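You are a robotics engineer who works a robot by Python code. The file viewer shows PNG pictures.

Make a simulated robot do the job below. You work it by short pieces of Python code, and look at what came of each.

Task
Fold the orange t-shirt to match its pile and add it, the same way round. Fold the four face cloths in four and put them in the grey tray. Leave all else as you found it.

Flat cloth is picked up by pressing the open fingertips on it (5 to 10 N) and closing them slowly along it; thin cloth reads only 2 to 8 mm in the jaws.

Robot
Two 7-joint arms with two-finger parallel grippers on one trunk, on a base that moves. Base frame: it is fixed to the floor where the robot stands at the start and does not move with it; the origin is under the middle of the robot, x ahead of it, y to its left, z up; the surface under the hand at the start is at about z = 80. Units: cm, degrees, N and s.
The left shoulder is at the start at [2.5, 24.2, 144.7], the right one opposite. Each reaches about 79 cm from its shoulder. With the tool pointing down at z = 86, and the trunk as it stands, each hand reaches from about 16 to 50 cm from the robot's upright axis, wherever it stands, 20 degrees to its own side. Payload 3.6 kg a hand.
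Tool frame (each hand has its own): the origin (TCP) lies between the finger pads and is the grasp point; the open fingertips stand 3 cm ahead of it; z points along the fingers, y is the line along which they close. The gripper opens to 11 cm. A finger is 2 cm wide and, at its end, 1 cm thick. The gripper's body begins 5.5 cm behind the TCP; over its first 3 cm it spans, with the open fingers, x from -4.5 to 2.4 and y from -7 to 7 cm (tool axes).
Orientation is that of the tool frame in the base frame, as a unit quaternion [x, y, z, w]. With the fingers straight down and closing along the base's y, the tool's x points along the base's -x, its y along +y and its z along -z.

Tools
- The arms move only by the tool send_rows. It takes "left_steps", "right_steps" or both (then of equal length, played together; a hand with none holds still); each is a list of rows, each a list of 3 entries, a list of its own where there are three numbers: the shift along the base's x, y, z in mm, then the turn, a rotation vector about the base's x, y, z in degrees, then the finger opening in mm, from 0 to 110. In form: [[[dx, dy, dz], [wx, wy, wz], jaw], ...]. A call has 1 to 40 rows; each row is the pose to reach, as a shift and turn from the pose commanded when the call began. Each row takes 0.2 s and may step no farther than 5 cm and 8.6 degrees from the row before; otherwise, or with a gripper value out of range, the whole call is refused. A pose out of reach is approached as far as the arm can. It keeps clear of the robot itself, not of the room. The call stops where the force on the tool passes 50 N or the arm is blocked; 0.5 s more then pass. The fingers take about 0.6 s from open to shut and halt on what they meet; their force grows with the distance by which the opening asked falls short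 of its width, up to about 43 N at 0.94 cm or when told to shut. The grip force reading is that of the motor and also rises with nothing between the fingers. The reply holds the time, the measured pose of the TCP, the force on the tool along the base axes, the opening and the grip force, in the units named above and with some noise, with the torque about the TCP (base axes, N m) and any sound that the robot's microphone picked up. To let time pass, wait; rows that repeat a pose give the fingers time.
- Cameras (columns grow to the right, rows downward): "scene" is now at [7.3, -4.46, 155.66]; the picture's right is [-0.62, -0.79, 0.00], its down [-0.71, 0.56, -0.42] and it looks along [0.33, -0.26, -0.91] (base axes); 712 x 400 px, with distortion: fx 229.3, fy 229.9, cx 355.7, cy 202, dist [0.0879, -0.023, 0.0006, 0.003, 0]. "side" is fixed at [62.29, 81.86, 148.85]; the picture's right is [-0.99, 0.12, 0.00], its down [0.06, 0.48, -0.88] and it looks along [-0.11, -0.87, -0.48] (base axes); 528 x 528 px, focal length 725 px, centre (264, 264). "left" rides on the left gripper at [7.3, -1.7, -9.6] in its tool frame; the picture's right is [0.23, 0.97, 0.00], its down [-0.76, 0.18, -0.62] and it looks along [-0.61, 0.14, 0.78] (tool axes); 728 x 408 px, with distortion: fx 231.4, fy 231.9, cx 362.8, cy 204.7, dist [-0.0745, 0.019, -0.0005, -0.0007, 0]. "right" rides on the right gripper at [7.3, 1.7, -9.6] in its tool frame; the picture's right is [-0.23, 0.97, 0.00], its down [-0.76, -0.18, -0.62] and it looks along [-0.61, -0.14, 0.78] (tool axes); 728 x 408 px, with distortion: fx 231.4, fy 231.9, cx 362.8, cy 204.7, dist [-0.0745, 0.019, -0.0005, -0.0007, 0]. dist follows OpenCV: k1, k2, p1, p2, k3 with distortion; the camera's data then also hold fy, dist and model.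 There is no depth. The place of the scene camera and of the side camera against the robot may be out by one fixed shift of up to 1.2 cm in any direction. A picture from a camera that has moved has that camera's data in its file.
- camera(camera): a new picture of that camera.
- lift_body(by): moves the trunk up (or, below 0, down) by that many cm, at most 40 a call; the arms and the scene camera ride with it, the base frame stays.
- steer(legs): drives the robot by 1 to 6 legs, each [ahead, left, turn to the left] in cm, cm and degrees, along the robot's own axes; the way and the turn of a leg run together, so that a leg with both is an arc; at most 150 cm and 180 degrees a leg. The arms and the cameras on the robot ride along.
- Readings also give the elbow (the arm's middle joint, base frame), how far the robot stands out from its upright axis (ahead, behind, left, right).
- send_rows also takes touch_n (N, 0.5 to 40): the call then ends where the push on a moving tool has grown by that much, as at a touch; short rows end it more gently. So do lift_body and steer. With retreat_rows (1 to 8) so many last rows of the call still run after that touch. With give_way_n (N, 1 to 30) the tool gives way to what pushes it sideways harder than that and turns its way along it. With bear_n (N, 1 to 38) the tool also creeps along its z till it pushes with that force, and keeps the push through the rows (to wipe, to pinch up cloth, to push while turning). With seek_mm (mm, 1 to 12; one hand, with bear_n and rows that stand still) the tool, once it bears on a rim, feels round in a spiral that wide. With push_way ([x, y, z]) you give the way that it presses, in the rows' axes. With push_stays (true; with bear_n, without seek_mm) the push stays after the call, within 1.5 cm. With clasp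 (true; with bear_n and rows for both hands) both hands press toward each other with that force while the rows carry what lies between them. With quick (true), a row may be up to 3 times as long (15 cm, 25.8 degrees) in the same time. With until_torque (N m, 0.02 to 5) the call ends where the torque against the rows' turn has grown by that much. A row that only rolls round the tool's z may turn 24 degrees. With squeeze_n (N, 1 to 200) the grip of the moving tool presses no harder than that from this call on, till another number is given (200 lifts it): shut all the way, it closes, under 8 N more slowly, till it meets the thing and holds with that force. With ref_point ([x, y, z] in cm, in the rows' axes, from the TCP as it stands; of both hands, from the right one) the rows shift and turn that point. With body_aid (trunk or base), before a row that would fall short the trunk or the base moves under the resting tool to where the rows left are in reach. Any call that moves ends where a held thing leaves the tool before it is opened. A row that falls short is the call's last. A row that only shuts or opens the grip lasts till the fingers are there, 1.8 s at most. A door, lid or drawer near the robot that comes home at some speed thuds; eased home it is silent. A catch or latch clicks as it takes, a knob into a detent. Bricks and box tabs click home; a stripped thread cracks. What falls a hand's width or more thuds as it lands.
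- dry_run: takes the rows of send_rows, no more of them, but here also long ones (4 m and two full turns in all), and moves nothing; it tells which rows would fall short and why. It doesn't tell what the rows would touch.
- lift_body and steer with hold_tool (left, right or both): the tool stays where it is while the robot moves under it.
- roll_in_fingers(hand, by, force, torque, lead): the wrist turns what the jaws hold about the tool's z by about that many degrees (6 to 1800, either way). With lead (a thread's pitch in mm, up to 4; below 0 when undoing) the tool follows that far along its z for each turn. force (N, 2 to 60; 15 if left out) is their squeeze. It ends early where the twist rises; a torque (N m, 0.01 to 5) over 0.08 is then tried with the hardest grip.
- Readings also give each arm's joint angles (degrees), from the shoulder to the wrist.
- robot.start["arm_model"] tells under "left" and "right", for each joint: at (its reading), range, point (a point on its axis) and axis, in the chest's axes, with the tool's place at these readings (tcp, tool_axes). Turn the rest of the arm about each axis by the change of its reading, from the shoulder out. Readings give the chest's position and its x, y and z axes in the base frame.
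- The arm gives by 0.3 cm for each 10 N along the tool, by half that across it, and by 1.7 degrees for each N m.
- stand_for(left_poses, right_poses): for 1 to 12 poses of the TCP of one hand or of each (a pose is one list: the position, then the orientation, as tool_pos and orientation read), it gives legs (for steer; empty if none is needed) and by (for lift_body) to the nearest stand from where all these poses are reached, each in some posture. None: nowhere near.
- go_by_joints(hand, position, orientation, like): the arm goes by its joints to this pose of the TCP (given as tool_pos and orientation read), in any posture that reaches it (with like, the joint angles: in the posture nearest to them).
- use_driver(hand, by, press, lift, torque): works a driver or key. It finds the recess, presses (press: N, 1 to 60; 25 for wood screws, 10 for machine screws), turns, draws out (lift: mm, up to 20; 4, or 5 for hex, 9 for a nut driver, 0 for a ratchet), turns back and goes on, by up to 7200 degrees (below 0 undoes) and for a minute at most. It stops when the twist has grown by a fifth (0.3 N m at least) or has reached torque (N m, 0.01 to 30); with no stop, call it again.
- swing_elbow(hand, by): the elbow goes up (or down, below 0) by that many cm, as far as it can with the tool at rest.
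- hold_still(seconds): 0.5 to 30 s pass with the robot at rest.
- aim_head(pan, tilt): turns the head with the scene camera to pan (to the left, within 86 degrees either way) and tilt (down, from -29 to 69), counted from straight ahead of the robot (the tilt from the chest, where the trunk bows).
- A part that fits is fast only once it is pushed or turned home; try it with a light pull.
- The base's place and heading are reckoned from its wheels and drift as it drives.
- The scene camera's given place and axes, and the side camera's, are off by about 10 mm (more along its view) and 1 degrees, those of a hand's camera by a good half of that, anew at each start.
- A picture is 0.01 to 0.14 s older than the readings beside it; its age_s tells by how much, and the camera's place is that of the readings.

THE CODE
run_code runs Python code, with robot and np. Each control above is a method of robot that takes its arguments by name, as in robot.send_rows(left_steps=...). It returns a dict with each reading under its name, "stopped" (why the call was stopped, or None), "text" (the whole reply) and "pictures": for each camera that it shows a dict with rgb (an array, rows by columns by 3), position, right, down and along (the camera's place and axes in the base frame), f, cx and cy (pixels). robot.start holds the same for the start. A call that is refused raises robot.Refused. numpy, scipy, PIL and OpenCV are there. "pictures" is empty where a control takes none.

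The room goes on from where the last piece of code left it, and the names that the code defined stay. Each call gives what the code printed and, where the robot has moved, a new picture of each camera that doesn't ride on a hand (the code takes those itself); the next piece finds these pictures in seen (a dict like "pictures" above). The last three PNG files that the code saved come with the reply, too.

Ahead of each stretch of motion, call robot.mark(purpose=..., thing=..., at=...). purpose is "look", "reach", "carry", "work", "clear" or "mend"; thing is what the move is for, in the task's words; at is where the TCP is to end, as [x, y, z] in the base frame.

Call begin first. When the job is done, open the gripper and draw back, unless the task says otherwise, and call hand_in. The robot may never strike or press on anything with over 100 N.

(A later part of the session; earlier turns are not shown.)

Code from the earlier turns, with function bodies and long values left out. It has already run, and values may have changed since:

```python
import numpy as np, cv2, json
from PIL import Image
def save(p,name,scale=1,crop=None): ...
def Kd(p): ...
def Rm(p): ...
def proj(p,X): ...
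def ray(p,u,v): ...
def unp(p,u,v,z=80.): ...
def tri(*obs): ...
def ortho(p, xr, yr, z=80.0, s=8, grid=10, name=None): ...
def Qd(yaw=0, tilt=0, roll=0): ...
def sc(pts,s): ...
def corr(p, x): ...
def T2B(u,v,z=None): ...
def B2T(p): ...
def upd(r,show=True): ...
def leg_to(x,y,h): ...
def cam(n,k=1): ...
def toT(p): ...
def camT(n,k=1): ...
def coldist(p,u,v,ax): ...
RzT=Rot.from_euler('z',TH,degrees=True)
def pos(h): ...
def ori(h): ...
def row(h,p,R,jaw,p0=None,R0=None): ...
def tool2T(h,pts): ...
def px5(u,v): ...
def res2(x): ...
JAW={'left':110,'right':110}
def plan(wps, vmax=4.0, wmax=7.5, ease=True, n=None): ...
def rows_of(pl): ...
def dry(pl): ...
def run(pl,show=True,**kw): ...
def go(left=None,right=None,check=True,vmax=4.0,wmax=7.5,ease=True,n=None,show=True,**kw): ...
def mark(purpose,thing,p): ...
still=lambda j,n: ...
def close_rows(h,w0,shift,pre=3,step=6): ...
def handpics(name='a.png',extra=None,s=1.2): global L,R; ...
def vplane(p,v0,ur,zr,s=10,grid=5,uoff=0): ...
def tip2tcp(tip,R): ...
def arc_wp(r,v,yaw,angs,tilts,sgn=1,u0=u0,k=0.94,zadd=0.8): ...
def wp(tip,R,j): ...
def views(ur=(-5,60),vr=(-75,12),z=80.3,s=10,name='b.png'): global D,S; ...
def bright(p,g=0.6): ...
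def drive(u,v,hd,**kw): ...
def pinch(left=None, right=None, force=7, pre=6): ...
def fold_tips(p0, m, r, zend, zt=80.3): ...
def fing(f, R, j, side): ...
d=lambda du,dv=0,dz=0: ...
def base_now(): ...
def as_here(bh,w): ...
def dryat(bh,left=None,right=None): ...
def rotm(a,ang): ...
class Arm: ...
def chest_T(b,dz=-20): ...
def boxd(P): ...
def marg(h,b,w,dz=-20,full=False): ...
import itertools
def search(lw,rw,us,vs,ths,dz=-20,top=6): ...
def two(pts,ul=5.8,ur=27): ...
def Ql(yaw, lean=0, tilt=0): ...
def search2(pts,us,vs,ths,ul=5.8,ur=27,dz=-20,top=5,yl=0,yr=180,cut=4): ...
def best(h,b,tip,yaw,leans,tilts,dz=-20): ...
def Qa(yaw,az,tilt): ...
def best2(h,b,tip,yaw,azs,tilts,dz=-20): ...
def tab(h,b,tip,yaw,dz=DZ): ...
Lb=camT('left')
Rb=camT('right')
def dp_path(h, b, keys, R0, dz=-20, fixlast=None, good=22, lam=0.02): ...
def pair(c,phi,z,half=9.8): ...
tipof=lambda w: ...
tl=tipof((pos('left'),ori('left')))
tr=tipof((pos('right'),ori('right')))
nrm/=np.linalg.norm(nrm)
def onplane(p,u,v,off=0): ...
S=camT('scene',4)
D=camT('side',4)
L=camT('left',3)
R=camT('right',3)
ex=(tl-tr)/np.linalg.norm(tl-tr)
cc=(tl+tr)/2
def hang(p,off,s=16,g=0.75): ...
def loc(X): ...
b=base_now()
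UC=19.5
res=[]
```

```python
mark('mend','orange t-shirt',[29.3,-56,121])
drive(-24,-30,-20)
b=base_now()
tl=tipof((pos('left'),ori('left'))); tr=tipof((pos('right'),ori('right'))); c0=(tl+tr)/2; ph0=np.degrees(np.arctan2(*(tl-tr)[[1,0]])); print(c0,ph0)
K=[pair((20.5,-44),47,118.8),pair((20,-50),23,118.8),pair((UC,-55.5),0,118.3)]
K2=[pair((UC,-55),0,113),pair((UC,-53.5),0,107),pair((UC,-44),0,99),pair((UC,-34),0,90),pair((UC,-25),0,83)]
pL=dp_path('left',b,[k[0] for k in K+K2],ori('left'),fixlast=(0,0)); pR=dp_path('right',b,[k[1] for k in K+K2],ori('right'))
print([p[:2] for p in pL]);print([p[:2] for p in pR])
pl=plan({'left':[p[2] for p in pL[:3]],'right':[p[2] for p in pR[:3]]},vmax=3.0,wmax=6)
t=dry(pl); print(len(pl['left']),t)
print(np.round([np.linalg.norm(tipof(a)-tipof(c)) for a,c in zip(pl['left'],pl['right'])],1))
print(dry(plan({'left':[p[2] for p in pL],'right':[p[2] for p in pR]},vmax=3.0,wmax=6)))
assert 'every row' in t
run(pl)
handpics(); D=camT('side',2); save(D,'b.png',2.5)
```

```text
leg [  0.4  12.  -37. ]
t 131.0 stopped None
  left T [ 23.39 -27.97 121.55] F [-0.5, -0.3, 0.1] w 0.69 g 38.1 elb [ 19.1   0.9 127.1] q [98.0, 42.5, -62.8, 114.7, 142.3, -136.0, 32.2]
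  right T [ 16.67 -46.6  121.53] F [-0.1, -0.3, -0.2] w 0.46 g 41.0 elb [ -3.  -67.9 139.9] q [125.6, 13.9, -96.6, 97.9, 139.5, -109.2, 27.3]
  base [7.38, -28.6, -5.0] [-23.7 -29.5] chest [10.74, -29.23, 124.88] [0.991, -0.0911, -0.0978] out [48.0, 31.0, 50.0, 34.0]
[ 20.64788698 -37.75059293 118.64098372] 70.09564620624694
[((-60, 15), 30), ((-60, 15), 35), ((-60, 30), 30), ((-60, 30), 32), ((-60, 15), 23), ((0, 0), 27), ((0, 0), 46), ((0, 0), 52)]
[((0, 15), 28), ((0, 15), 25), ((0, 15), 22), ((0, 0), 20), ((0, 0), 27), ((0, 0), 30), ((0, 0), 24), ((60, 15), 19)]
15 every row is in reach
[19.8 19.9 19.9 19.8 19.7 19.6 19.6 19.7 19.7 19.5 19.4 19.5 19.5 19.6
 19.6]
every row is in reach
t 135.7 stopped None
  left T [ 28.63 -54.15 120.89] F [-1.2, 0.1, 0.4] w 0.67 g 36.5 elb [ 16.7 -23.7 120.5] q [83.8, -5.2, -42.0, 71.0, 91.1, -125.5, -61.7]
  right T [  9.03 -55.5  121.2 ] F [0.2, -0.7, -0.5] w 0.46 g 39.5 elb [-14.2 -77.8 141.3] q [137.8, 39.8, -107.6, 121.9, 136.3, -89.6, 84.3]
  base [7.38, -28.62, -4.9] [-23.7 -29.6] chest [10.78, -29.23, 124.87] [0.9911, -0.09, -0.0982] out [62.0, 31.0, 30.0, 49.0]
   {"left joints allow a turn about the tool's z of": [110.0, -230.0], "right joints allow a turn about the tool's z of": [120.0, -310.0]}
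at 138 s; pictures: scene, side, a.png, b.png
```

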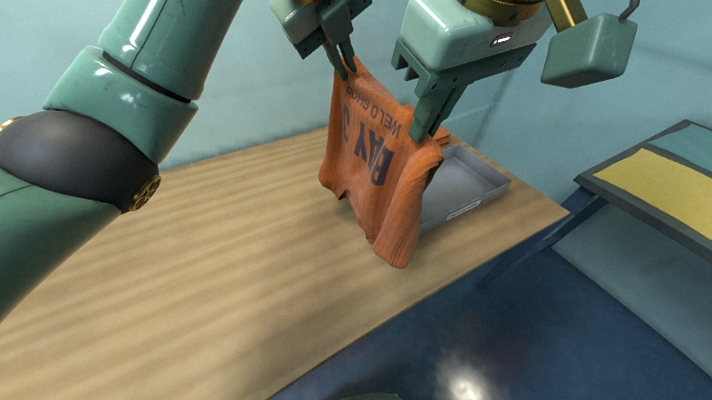

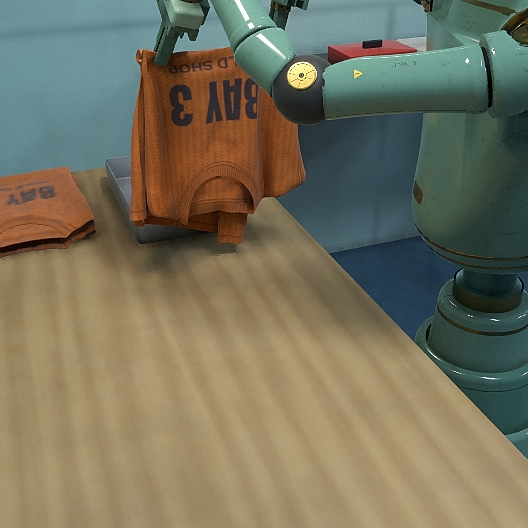

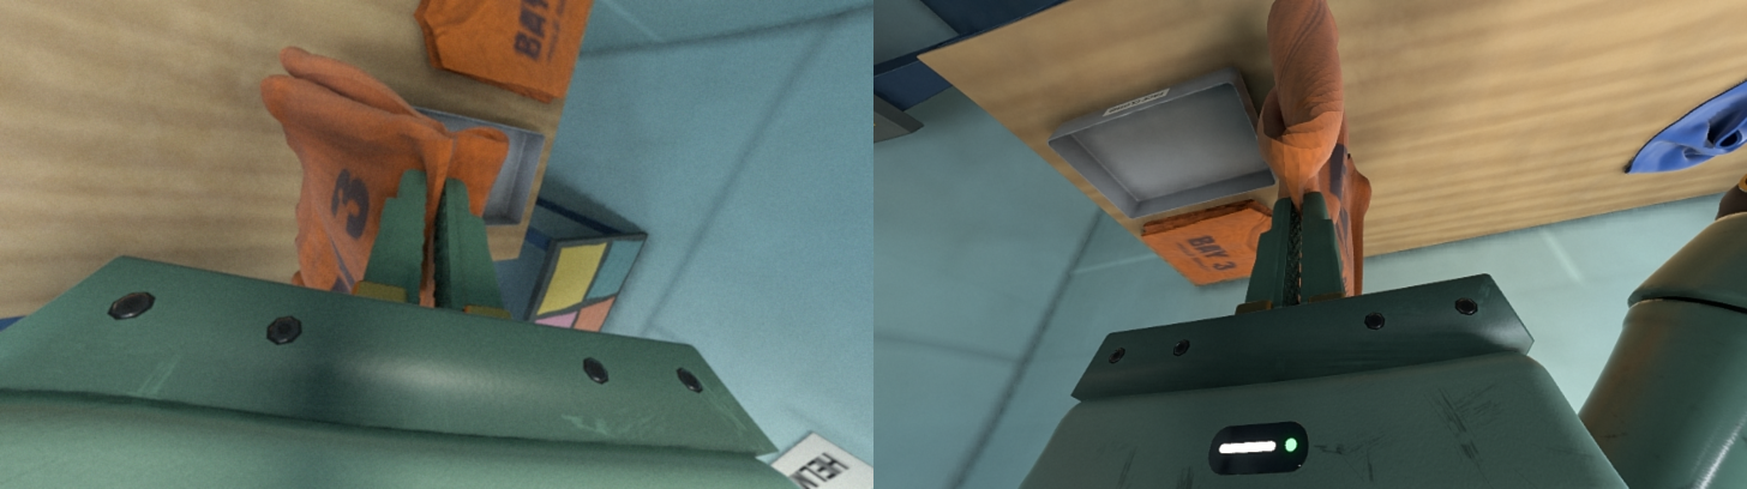

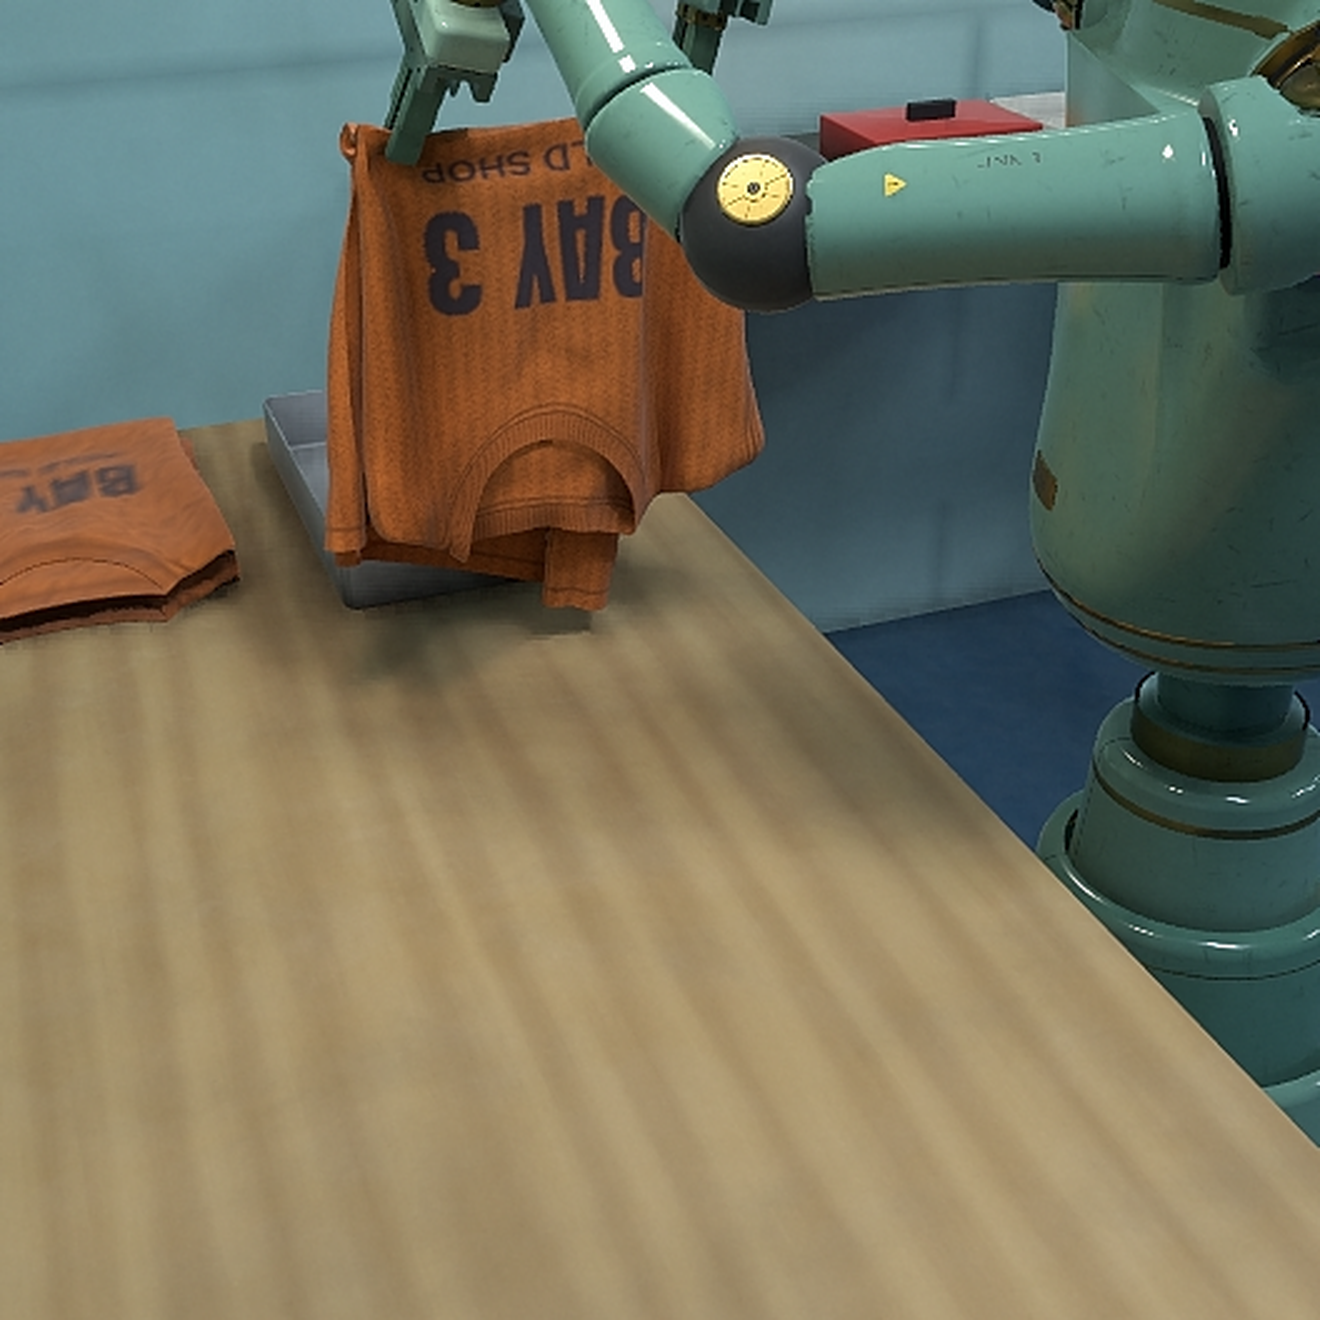

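```python
b=base_now()
K2=[pair((UC,-54.7),0,113),pair((UC,-53),0,108.3),pair((UC,-46),0,103.3),pair((UC,-36),0,94),pair((UC,-27),0,86),pair((UC,-22.5),0,82.8)]
pL=dp_path('left',b,[k[0] for k in K2],ori('left'),fixlast=(0,0)); pR=dp_path('right',b,[k[1] for k in K2],ori('right'))
print([p[:2] for p in pL]);print([p[:2] for p in pR])
mark('mend','orange t-shirt',pL[-1][2][0])
go(left=[p[2] for p in pL],right=[p[2] for p in pR],vmax=2.8,wmax=6)
views(ur=(-5,45),vr=(-70,0),s=12,z=81); handpics()
```

```text
[((-60, 30), 32), ((-60, 15), 24), ((0, 0), 22), ((0, 0), 45), ((0, 0), 53), ((0, 0), 54)]
[((0, 0), 20), ((0, 0), 28), ((0, 0), 29), ((0, 0), 28), ((60, 15), 23), ((60, 30), 24)]
t 143.0 stopped None
  left T [ 29.26 -22.54  85.79] F [-1.5, 0.1, 1.8] w 0.64 g 35.5 elb [ 11.   -0.  103.8] q [40.9, 33.6, -43.8, 90.1, 86.9, -118.3, -84.8]
  right T [  8.89 -23.77  85.33] F [0.6, -0.6, -0.1] w 0.44 g 39.5 elb [  2.8 -57.7 114.9] q [79.8, -7.9, -120.3, 96.0, 58.2, -49.1, 120.7]
  base [7.38, -28.62, -4.9] [-23.7 -29.6] chest [10.76, -29.21, 124.86] [0.9911, -0.09, -0.0981] out [57.0, 31.0, 48.0, 30.0]
   {"left joints allow a turn about the tool's z of": [80.0, -260.0], "right joints allow a turn about the tool's z of": [90.0, -320.0]}
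at 143 s; pictures: scene, side, b.png, a.png
```

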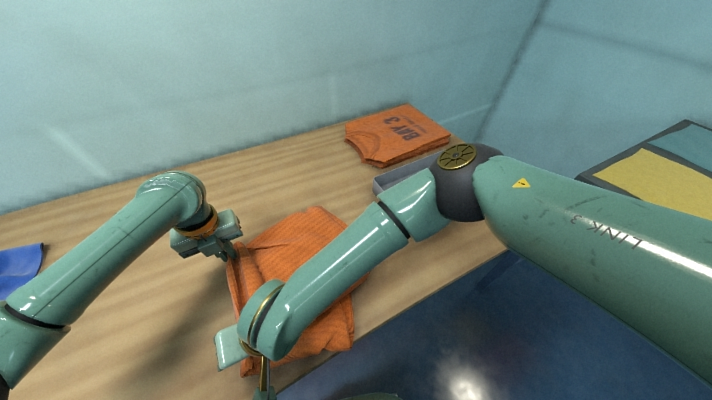

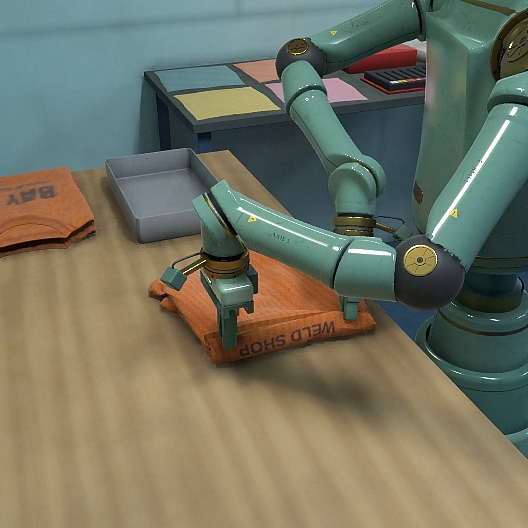

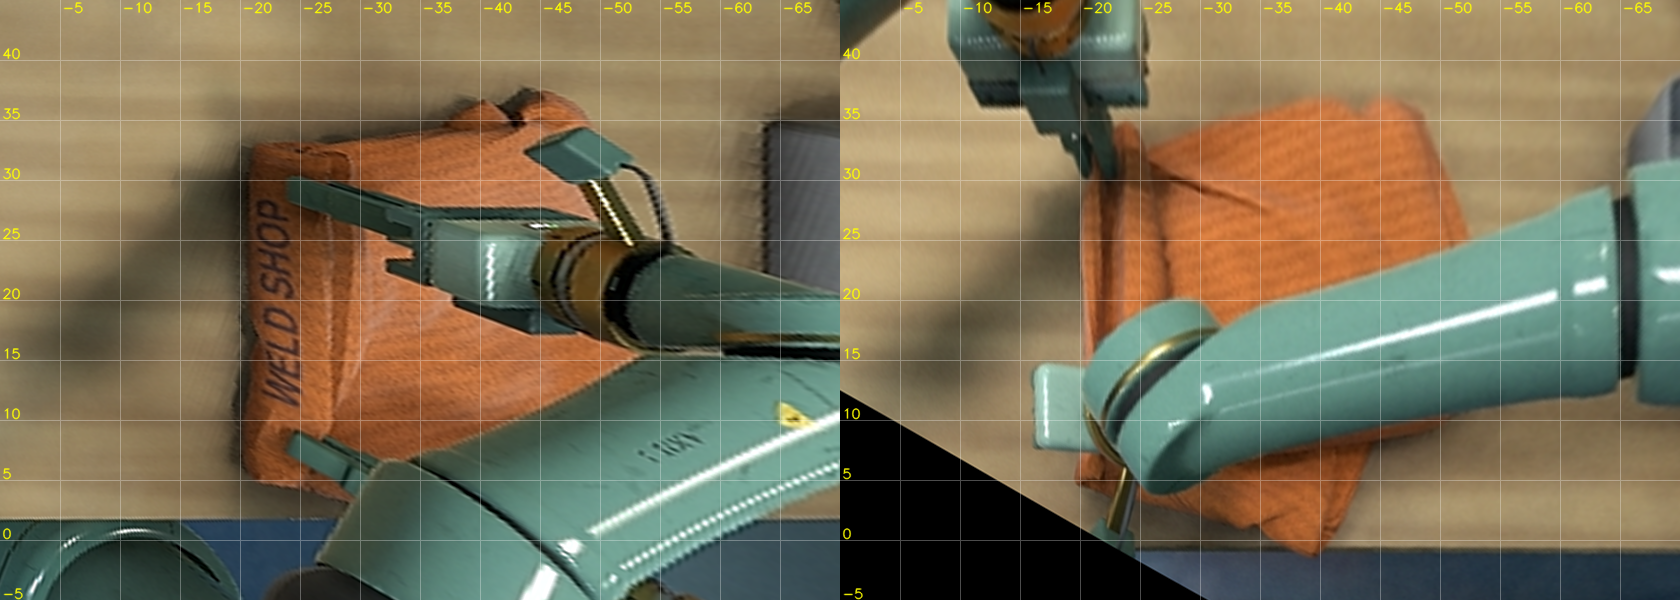

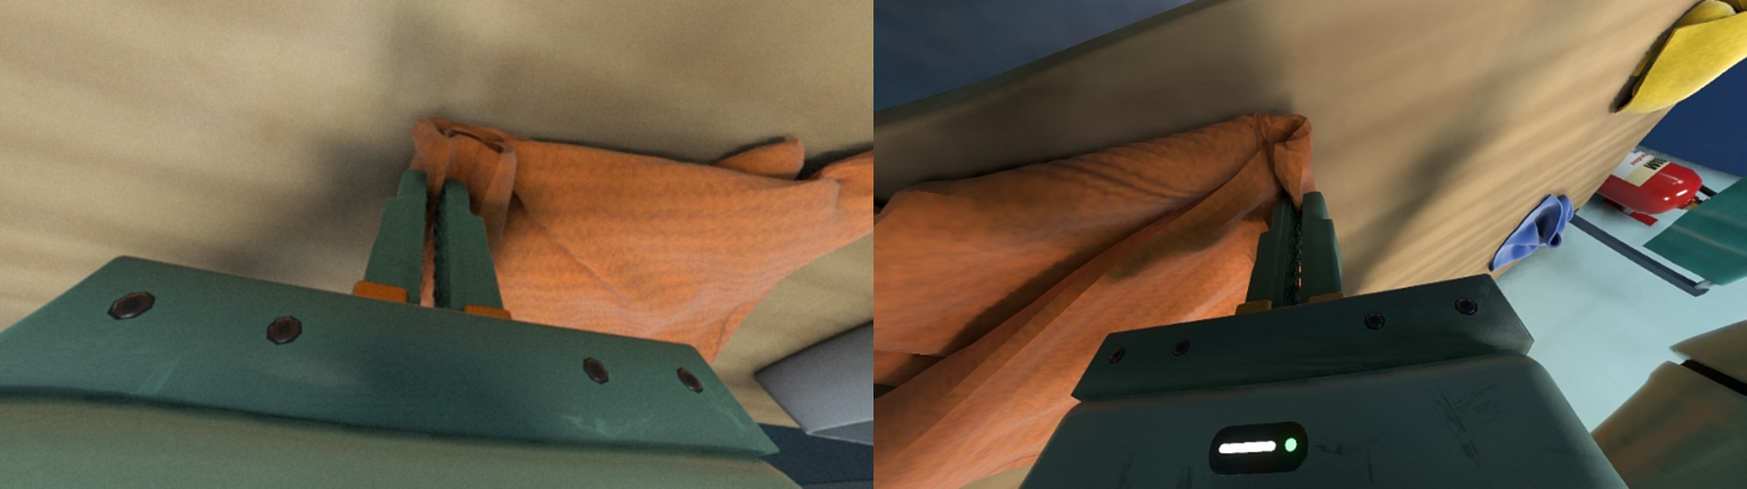

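```python
tl=tipof((pos('left'),ori('left'))); tr=tipof((pos('right'),ori('right'))); Rl=ori('left'); Rr=ori('right')
mark('clear','orange t-shirt',[33,-44,96])
pl={'left':[wp(tl,Rl,22)]*2+[wp(tl+[0,0,1.5],Rl,22)],'right':[wp(tr,Rr,22)]*2+[wp(tr+[0,0,1.5],Rr,22)]}
run(pl,show=False)
go(left=[wp(tl+[0,-1,7],Rl,30),wp([32,-42,94],Qd(180),40)],right=[wp(tr+[0,-1,7],Qa(0,60,24),30),wp([12,-48,94],Qd(0),40)])
L=camT('left',3);R=camT('right',3);D=camT('side',3);S=camT('scene',3)
a=[ortho(p,(-5,42),(-65,-13),z=81.5,s=16,grid=5) for p in (D,R,L,S)]
Image.fromarray(np.vstack([np.hstack(a[:2]),np.hstack(a[2:])])).save('b.png'); handpics()
```

```text
t 151.6 stopped None
  left T [ 32.01 -42.08  96.98] F [-0.8, 0.8, 1.2] w 3.89 g 0.1 elb [ 16.3 -18.1 111.5] q [67.5, 4.7, -51.8, 61.1, 93.7, -129.1, -72.7]
  right T [ 12.07 -47.93  97.04] F [-0.1, 0.0, 0.1] w 4.05 g 0.0 elb [ -0.3 -70.2 130. ] q [108.3, 15.7, -120.7, 107.3, 114.4, -71.0, 86.8]
  base [7.37, -28.62, -4.9] [-23.7 -29.6] chest [10.77, -29.21, 124.86] [0.9911, -0.0899, -0.0982] out [66.0, 31.0, 32.0, 37.0]
   {"left joints allow a turn about the tool's z of": [100.0, -240.0], "right joints allow a turn about the tool's z of": [110.0, -270.0]}
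at 152 s; pictures: scene, side, b.png, a.png
```

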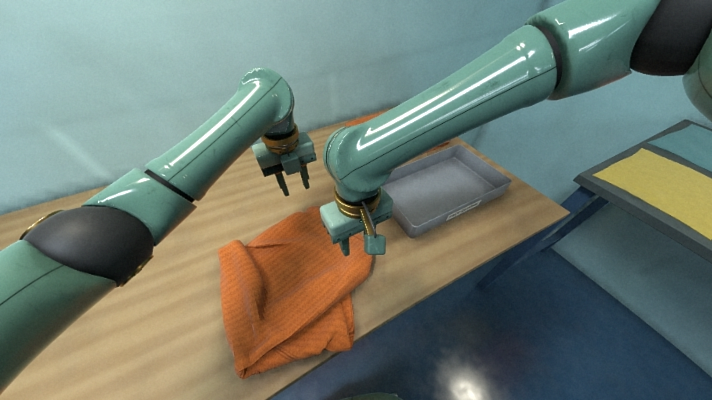

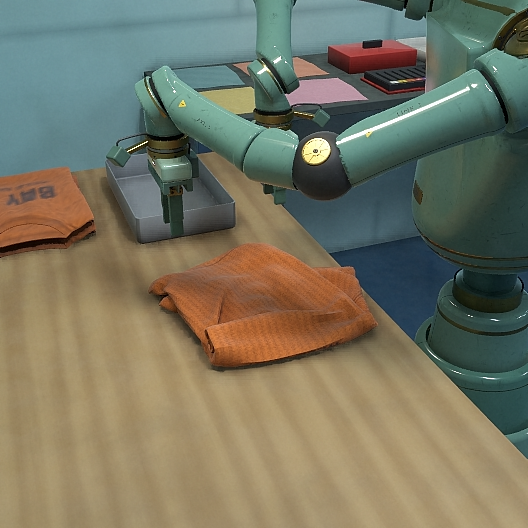

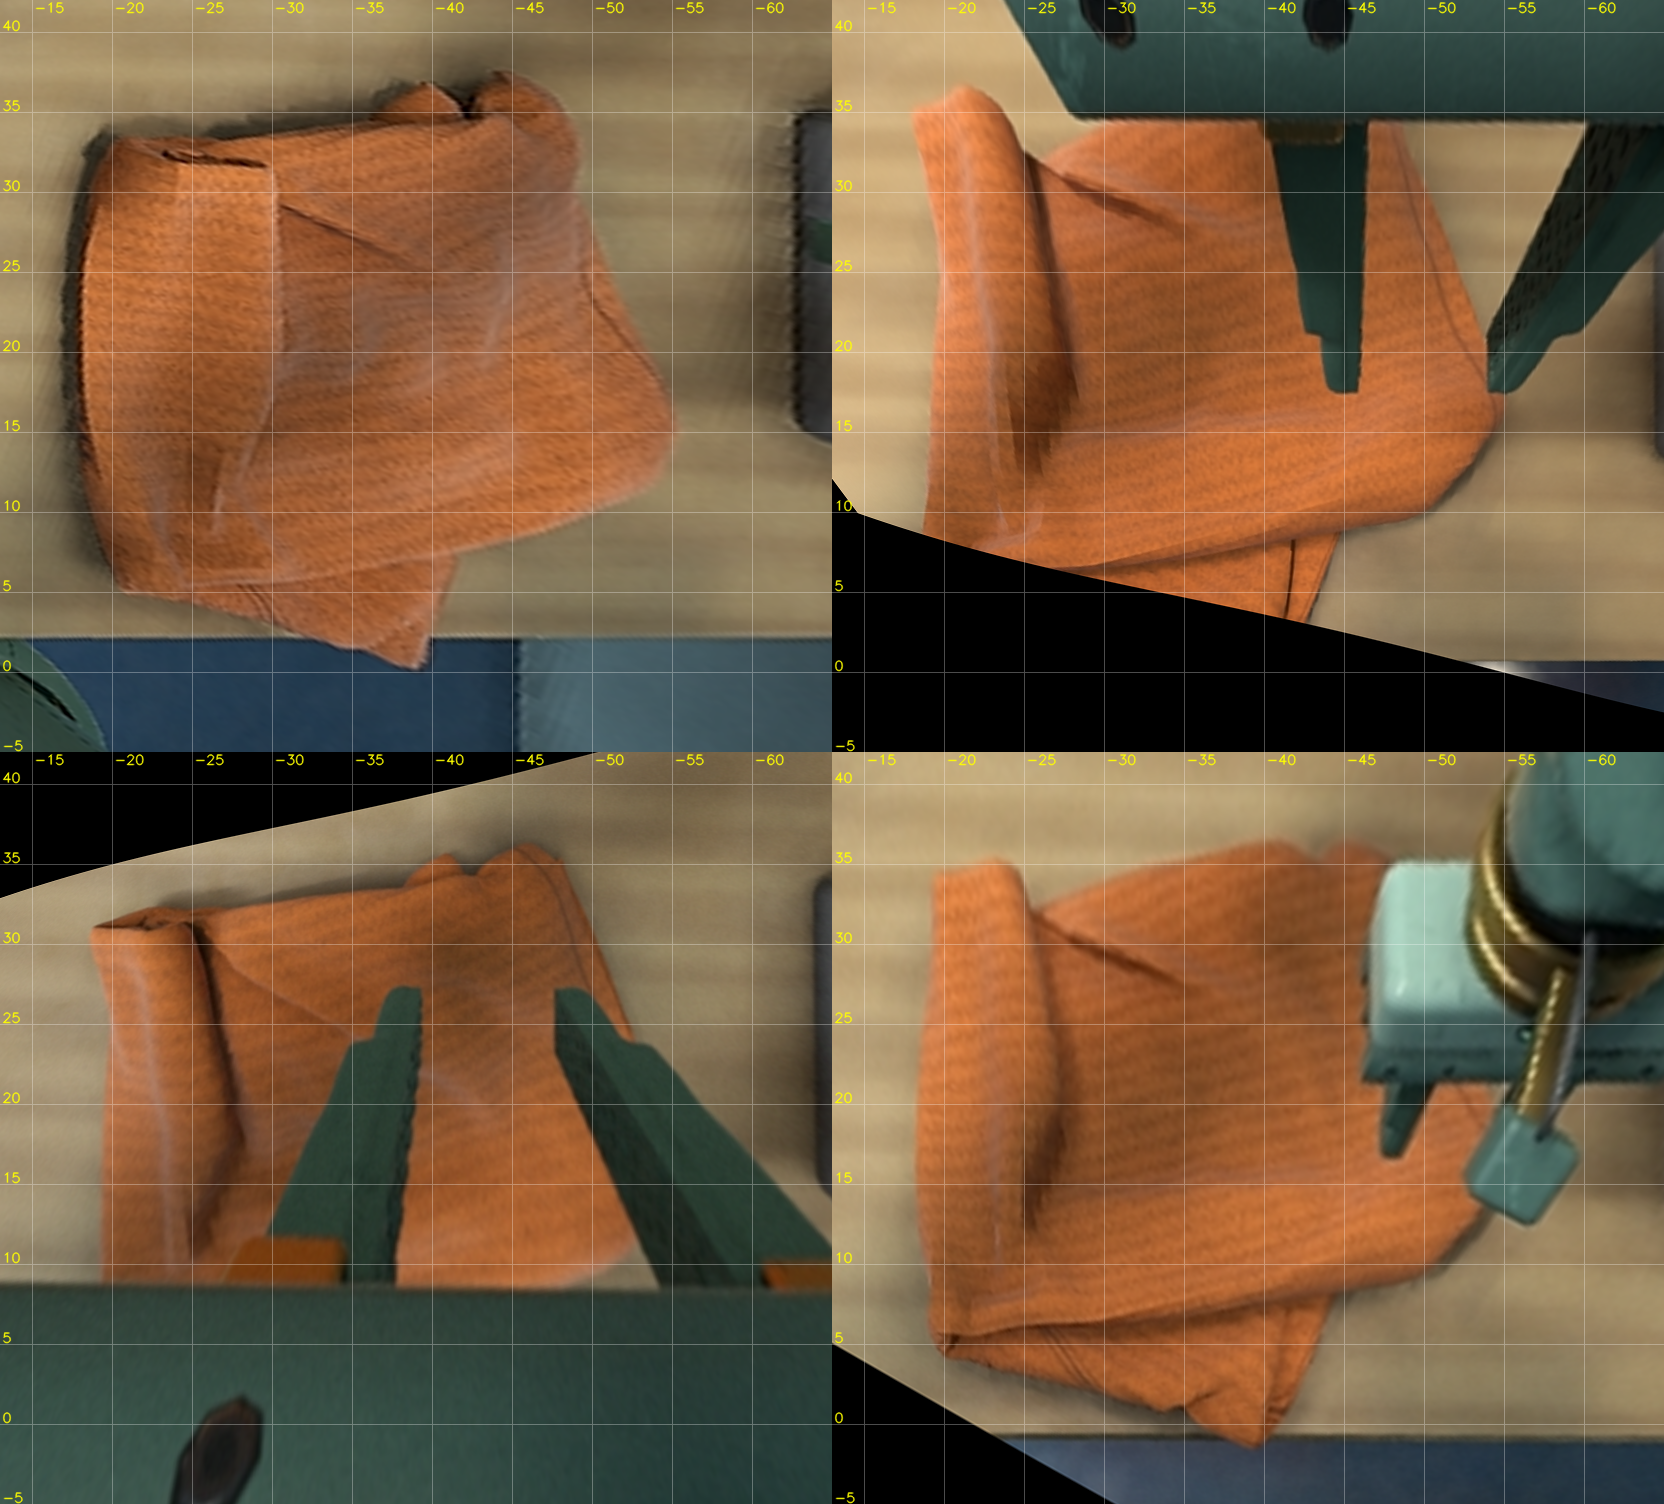

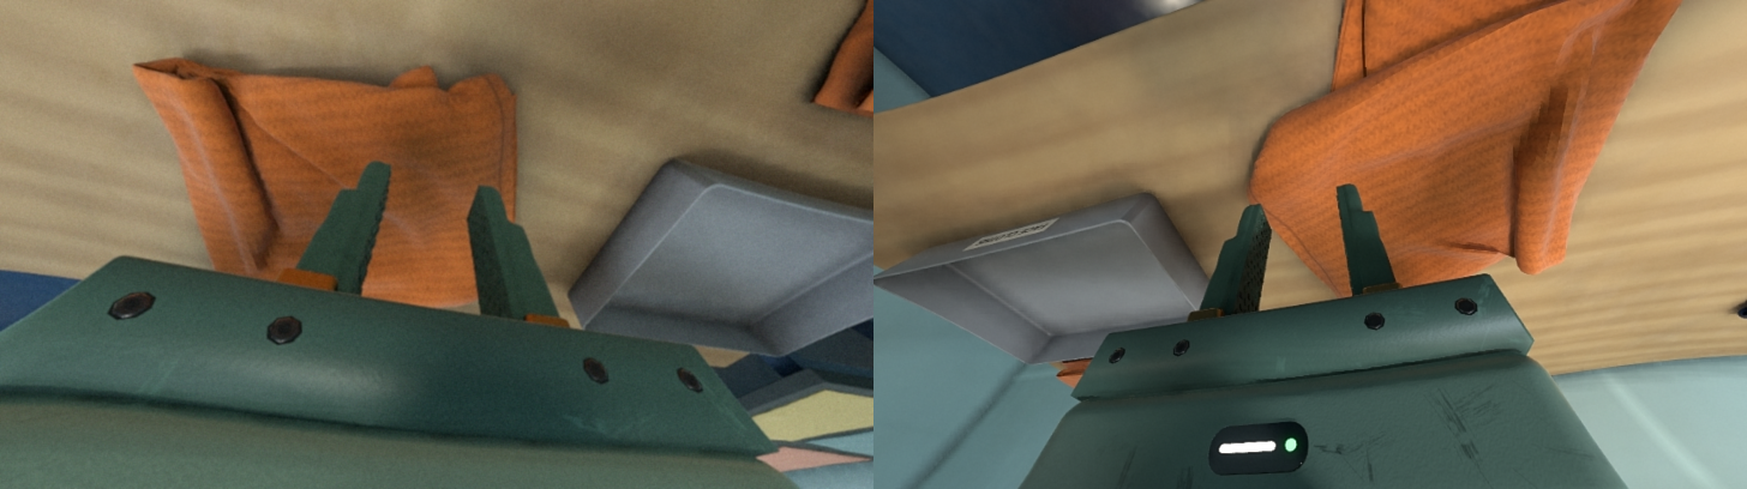

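```python
mark('mend','orange t-shirt',[14.3,-50.5,83.5])
go(left=[wp([33,-45.3,85],Qd(180),35),wp([33,-45.5,80.8],Qd(180),35)],right=[wp([14,-50.3,85],Qd(0),35),wp([14.3,-50.6,81.1],Qd(0),35)],show=False)
Lb=camT('left'); Rb=camT('right')
def close_rows(h,w0,shift,pre=3,step=6):
    js=list(np.arange(w0-step,5,-step))+[0]
    rows=[[[0,0,0],[0,0,0],w0]]*pre
    for i,j in enumerate(js):
        jn=js[min(i+1,len(js)-1)]
        f=min(1,(w0-0.5*(j+jn))/(w0-5)); d=RzT.apply(np.array(shift,float)*f)*10
        rows.append([[float(a) for a in d],[0,0,0],float(j)])
    return rows+[rows[-1]]*2
pinch((35,[0,0,0]),(35,[0,0,0]),force=8,pre=5)
handpics(extra=[Lb,Rb])
```

```text
Traceback (most recent call last):
  File "code61", line 3, in <module>
    go(left=[wp([33,-45.3,85],Qd(180),35),wp([33,-45.5,80.8],Qd(180),35)],right=[wp([14,-50.3,85],Qd(0),35),wp([14.3,-50.6,81.1],Qd(0),35)],show=False)
    ~~^^^^^^^^^^^^^^^^^^^^^^^^^^^^^^^^^^^^^^^^^^^^^^^^^^^^^^^^^^^^^^^^^^^^^^^^^^^^^^^^^^^^^^^^^^^^^^^^^^^^^^^^^^^^^^^^^^^^^^^^^^^^^^^^^^^^^^^^^^^^^^^^^
  File "code10", line 76, in go
    if 'every row is in reach' not in t: raise RuntimeError(t)
                                         ^^^^^^^^^^^^^^^^^^^^^
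RuntimeError: left hand would fall short: row 6 (row 6: the arm is stretched; short by 1.2 cm and 0.0 degrees; the last pose is in reach with the trunk moved by -10.0 cm; with body_aid the robot looks for a place from which the rows are in reach)
at 152 s; pictures: scene, side
```

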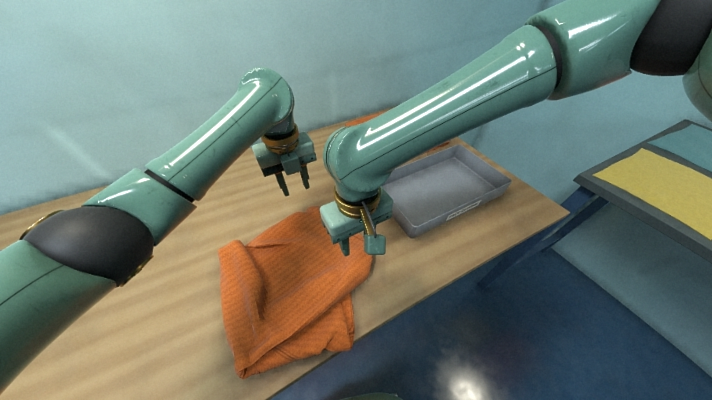

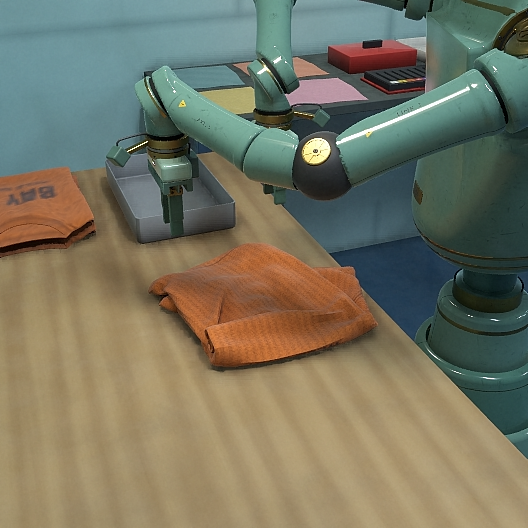

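```python
mark('mend','orange t-shirt',[14.3,-50.5,83.5])
Rl=Qd(0,13,180)
go(left=[wp([33,-45.3,85],Rl,35),wp([33,-45.5,81.0],Rl,35)],right=[wp([14,-50.3,85],Qd(0),35),wp([14.3,-50.6,81.1],Qd(0),35)],show=False)
Lb=camT('left'); Rb=camT('right')
def close_rows(h,w0,shift,pre=3,step=6):
    js=list(np.arange(w0-step,5,-step))+[0]
    rows=[[[0,0,0],[0,0,0],w0]]*pre
    for i,j in enumerate(js):
        jn=js[min(i+1,len(js)-1)]
        f=min(1,(w0-0.5*(j+jn))/(w0-5)); d=RzT.apply(np.array(shift,float)*f)*10
        rows.append([[float(a) for a in d],[0,0,0],float(j)])
    return rows+[rows[-1]]*2
pinch((35,[0,0,0]),(35,[0,0,0]),force=8,pre=5)
handpics(extra=[Lb,Rb])
```

```text
t 161.7 stopped None
  left T [ 32.52 -45.52  83.36] F [-2.2, 0.9, 8.7] w 0.37 g 16.3 elb [ 12.4 -22.1 108.1] q [60.6, -4.0, -62.2, 42.1, 60.4, -89.9, -91.0]
  right T [ 14.28 -50.54  83.96] F [-0.4, -0.8, 7.9] w 0.46 g 42.7 elb [  0.4 -69.3 120.1] q [90.1, 13.3, -124.7, 89.7, 100.8, -63.6, 78.0]
  base [7.38, -28.62, -4.9] [-23.7 -29.6] chest [10.65, -29.21, 124.86] [0.9912, -0.09, -0.0971] out [65.0, 31.0, 30.0, 36.0]
   {'left_mean force': [-1.61, 0.99, 6.81], 'right_mean force': [-0.23, -0.64, 7.7], "left joints allow a turn about the tool's z of": [80.0, -280.0], "right joints allow a turn about the tool's z of": [100.0, -250.0]}
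at 162 s; pictures: scene, side, a.png
```

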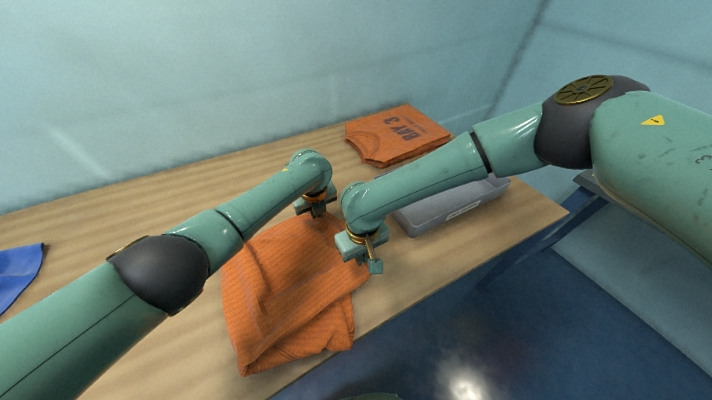

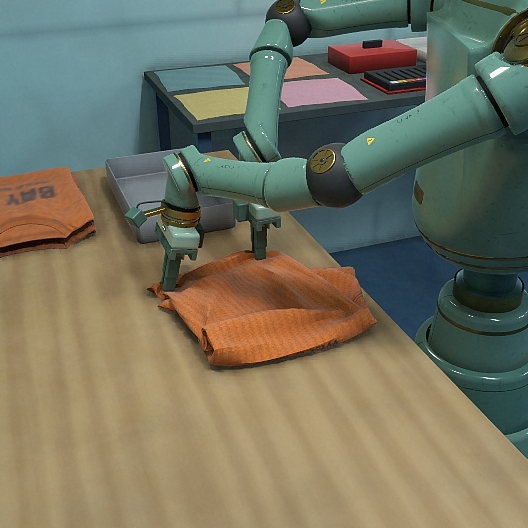

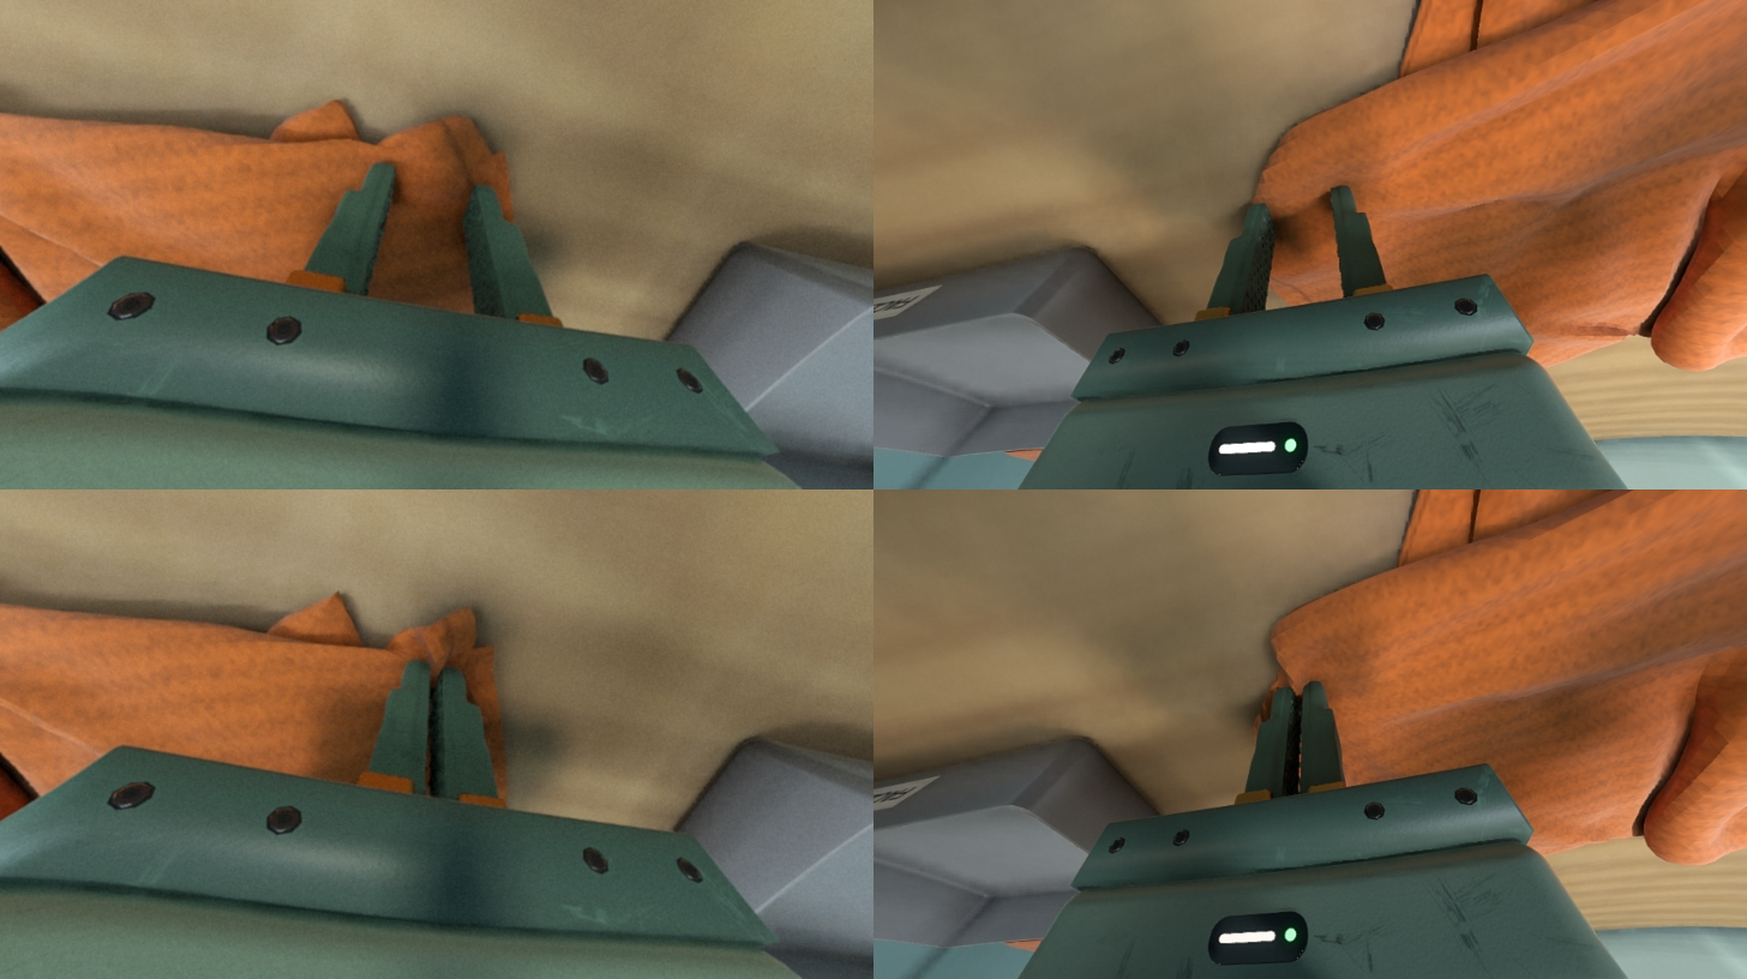

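```python
mark('mend','orange t-shirt',[29.8,-29,99])
go(left=[wp([32.8,-44.5,83.5],Rl,0),wp([31.5,-39.5,89],Qd(0,8,180),0),wp([29.8,-29,96],Qd(180),0)],right=[wp([13.9,-49.3,83.8],Qd(0),0),wp([12.4,-43,89],Qd(0),0),wp([10.4,-31,96],Qd(0),0)],vmax=3)
handpics(); D=camT('side',2); save(D,'b.png',4,(100,130,440,400))
```

```text
t 164.4 stopped None
  left T [ 29.78 -28.95  98.73] F [-0.7, 0.6, 1.3] w 0.37 g 15.7 elb [ 16.9  -4.  110.4] q [61.5, 30.5, -52.7, 93.2, 112.4, -137.0, -60.1]
  right T [ 10.38 -31.08  98.78] F [-0.1, -0.4, 0.3] w 0.44 g 43.2 elb [  4.  -56.6 130. ] q [107.9, -10.5, -113.1, 96.2, 121.7, -75.4, 103.6]
  base [7.38, -28.62, -4.9] [-23.7 -29.6] chest [10.78, -29.21, 124.85] [0.9911, -0.09, -0.0982] out [59.0, 31.0, 46.0, 30.0]
   {"left joints allow a turn about the tool's z of": [120.0, -250.0], "right joints allow a turn about the tool's z of": [90.0, -310.0]}
at 165 s; pictures: scene, side, a.png, b.png
```

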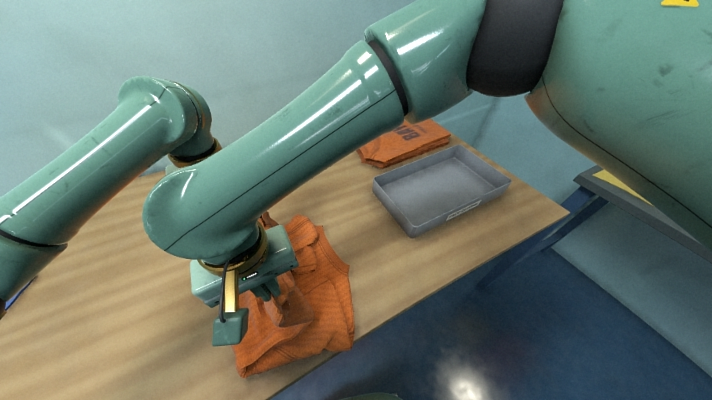

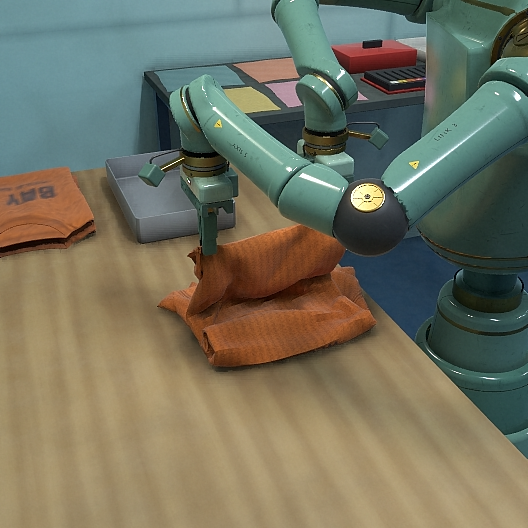

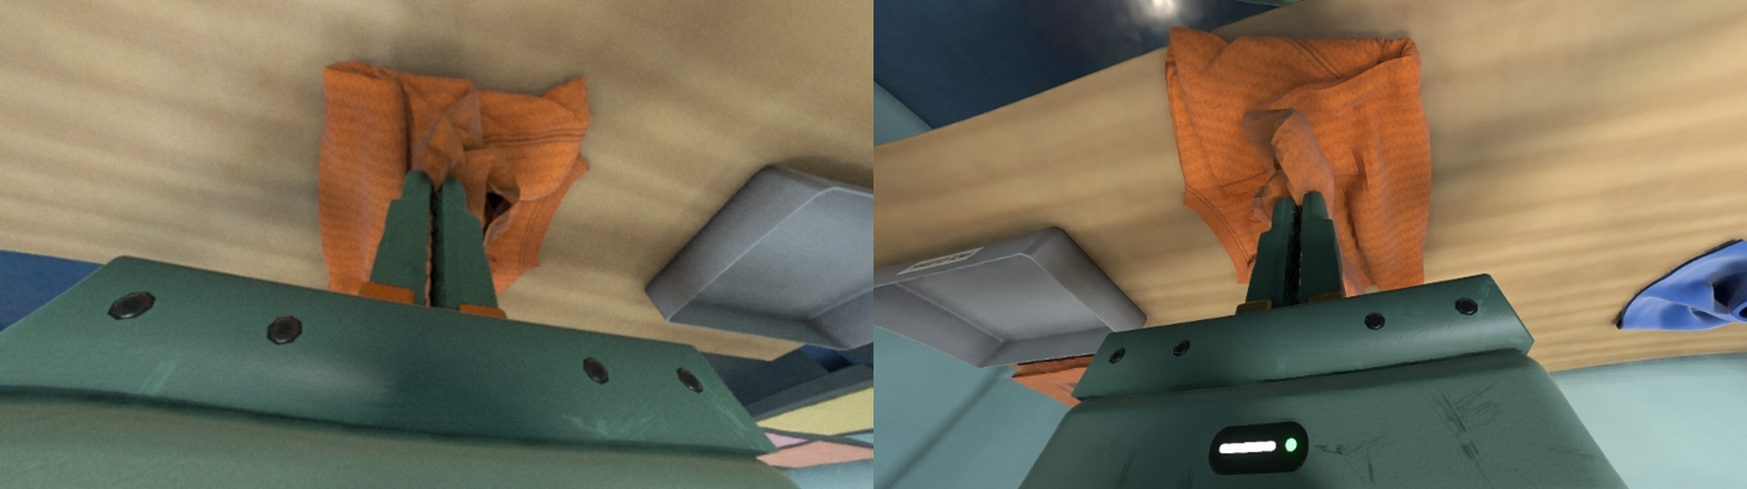

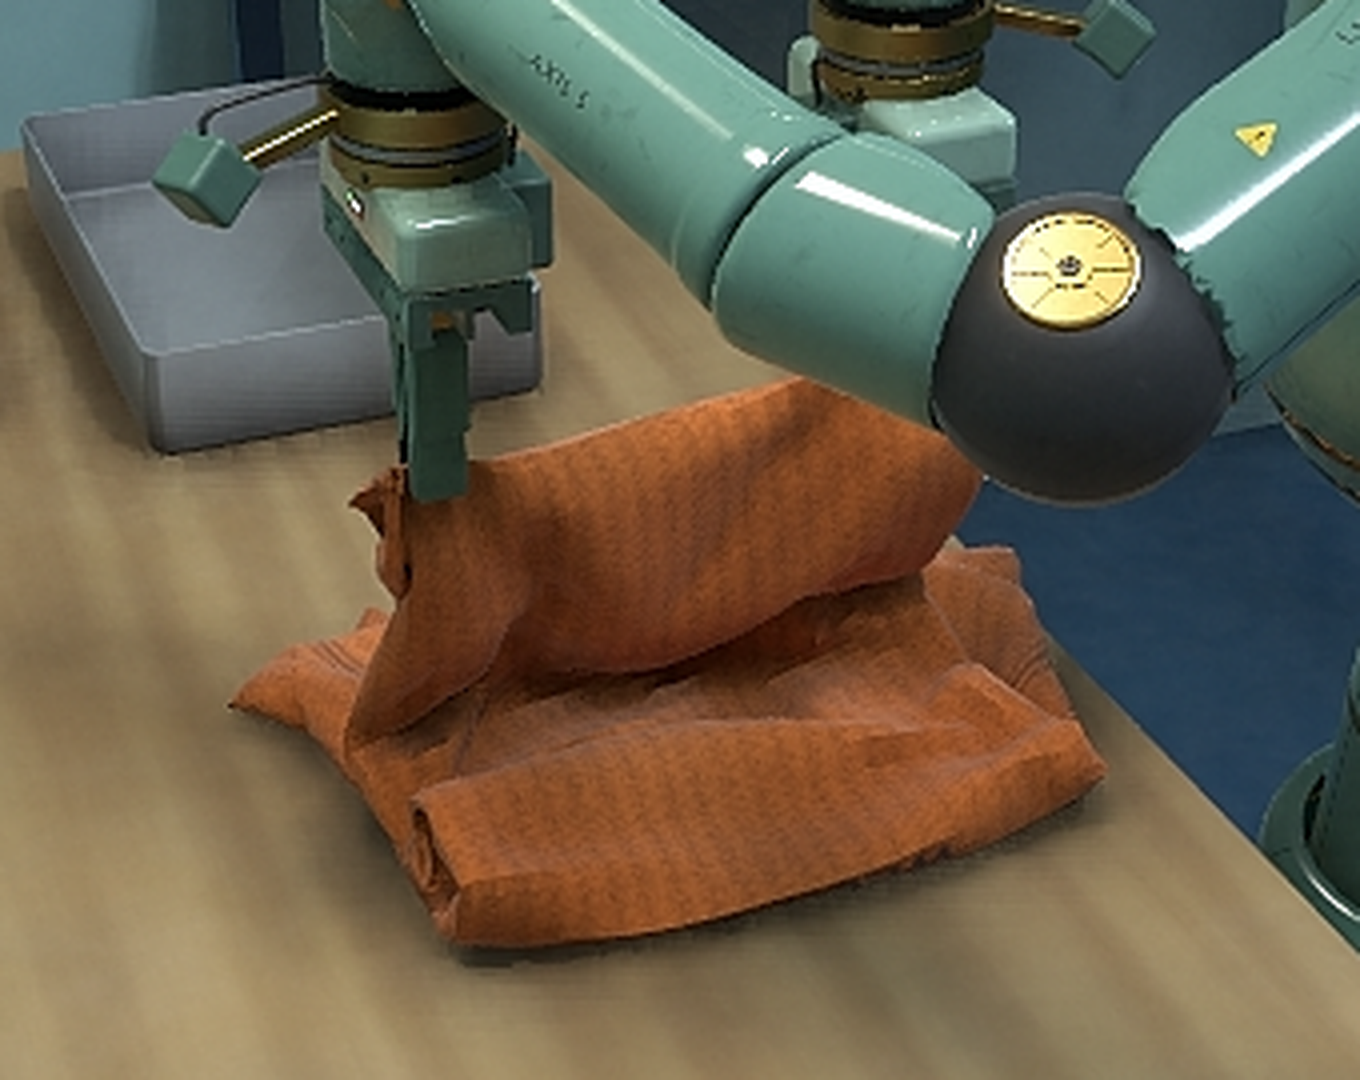

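```python
print(base_now(), pos('left'), pos('right'), JAW)
```

```text
[-23.66936084 -29.55618144 -19.3       ] [ 29.78071757 -28.94961914  98.73      ] [ 10.38091573 -31.08207978  98.78      ] {'left': np.float64(0.0), 'right': np.float64(0.0)}
at 165 s; pictures: none, as the robot has not moved
```

```python
views((-10,75),(-115,35),z=80.3,s=6)
handpics('a.png')
im=np.zeros((528,528+712,3),np.uint8); im[:,:528]=D['rgb']; im[:400,528:]=S['rgb']
Image.fromarray(im).resize((1860,792),Image.LANCZOS).save('c.png')
```

```text
at 165 s; pictures: b.png, a.png, c.png
```

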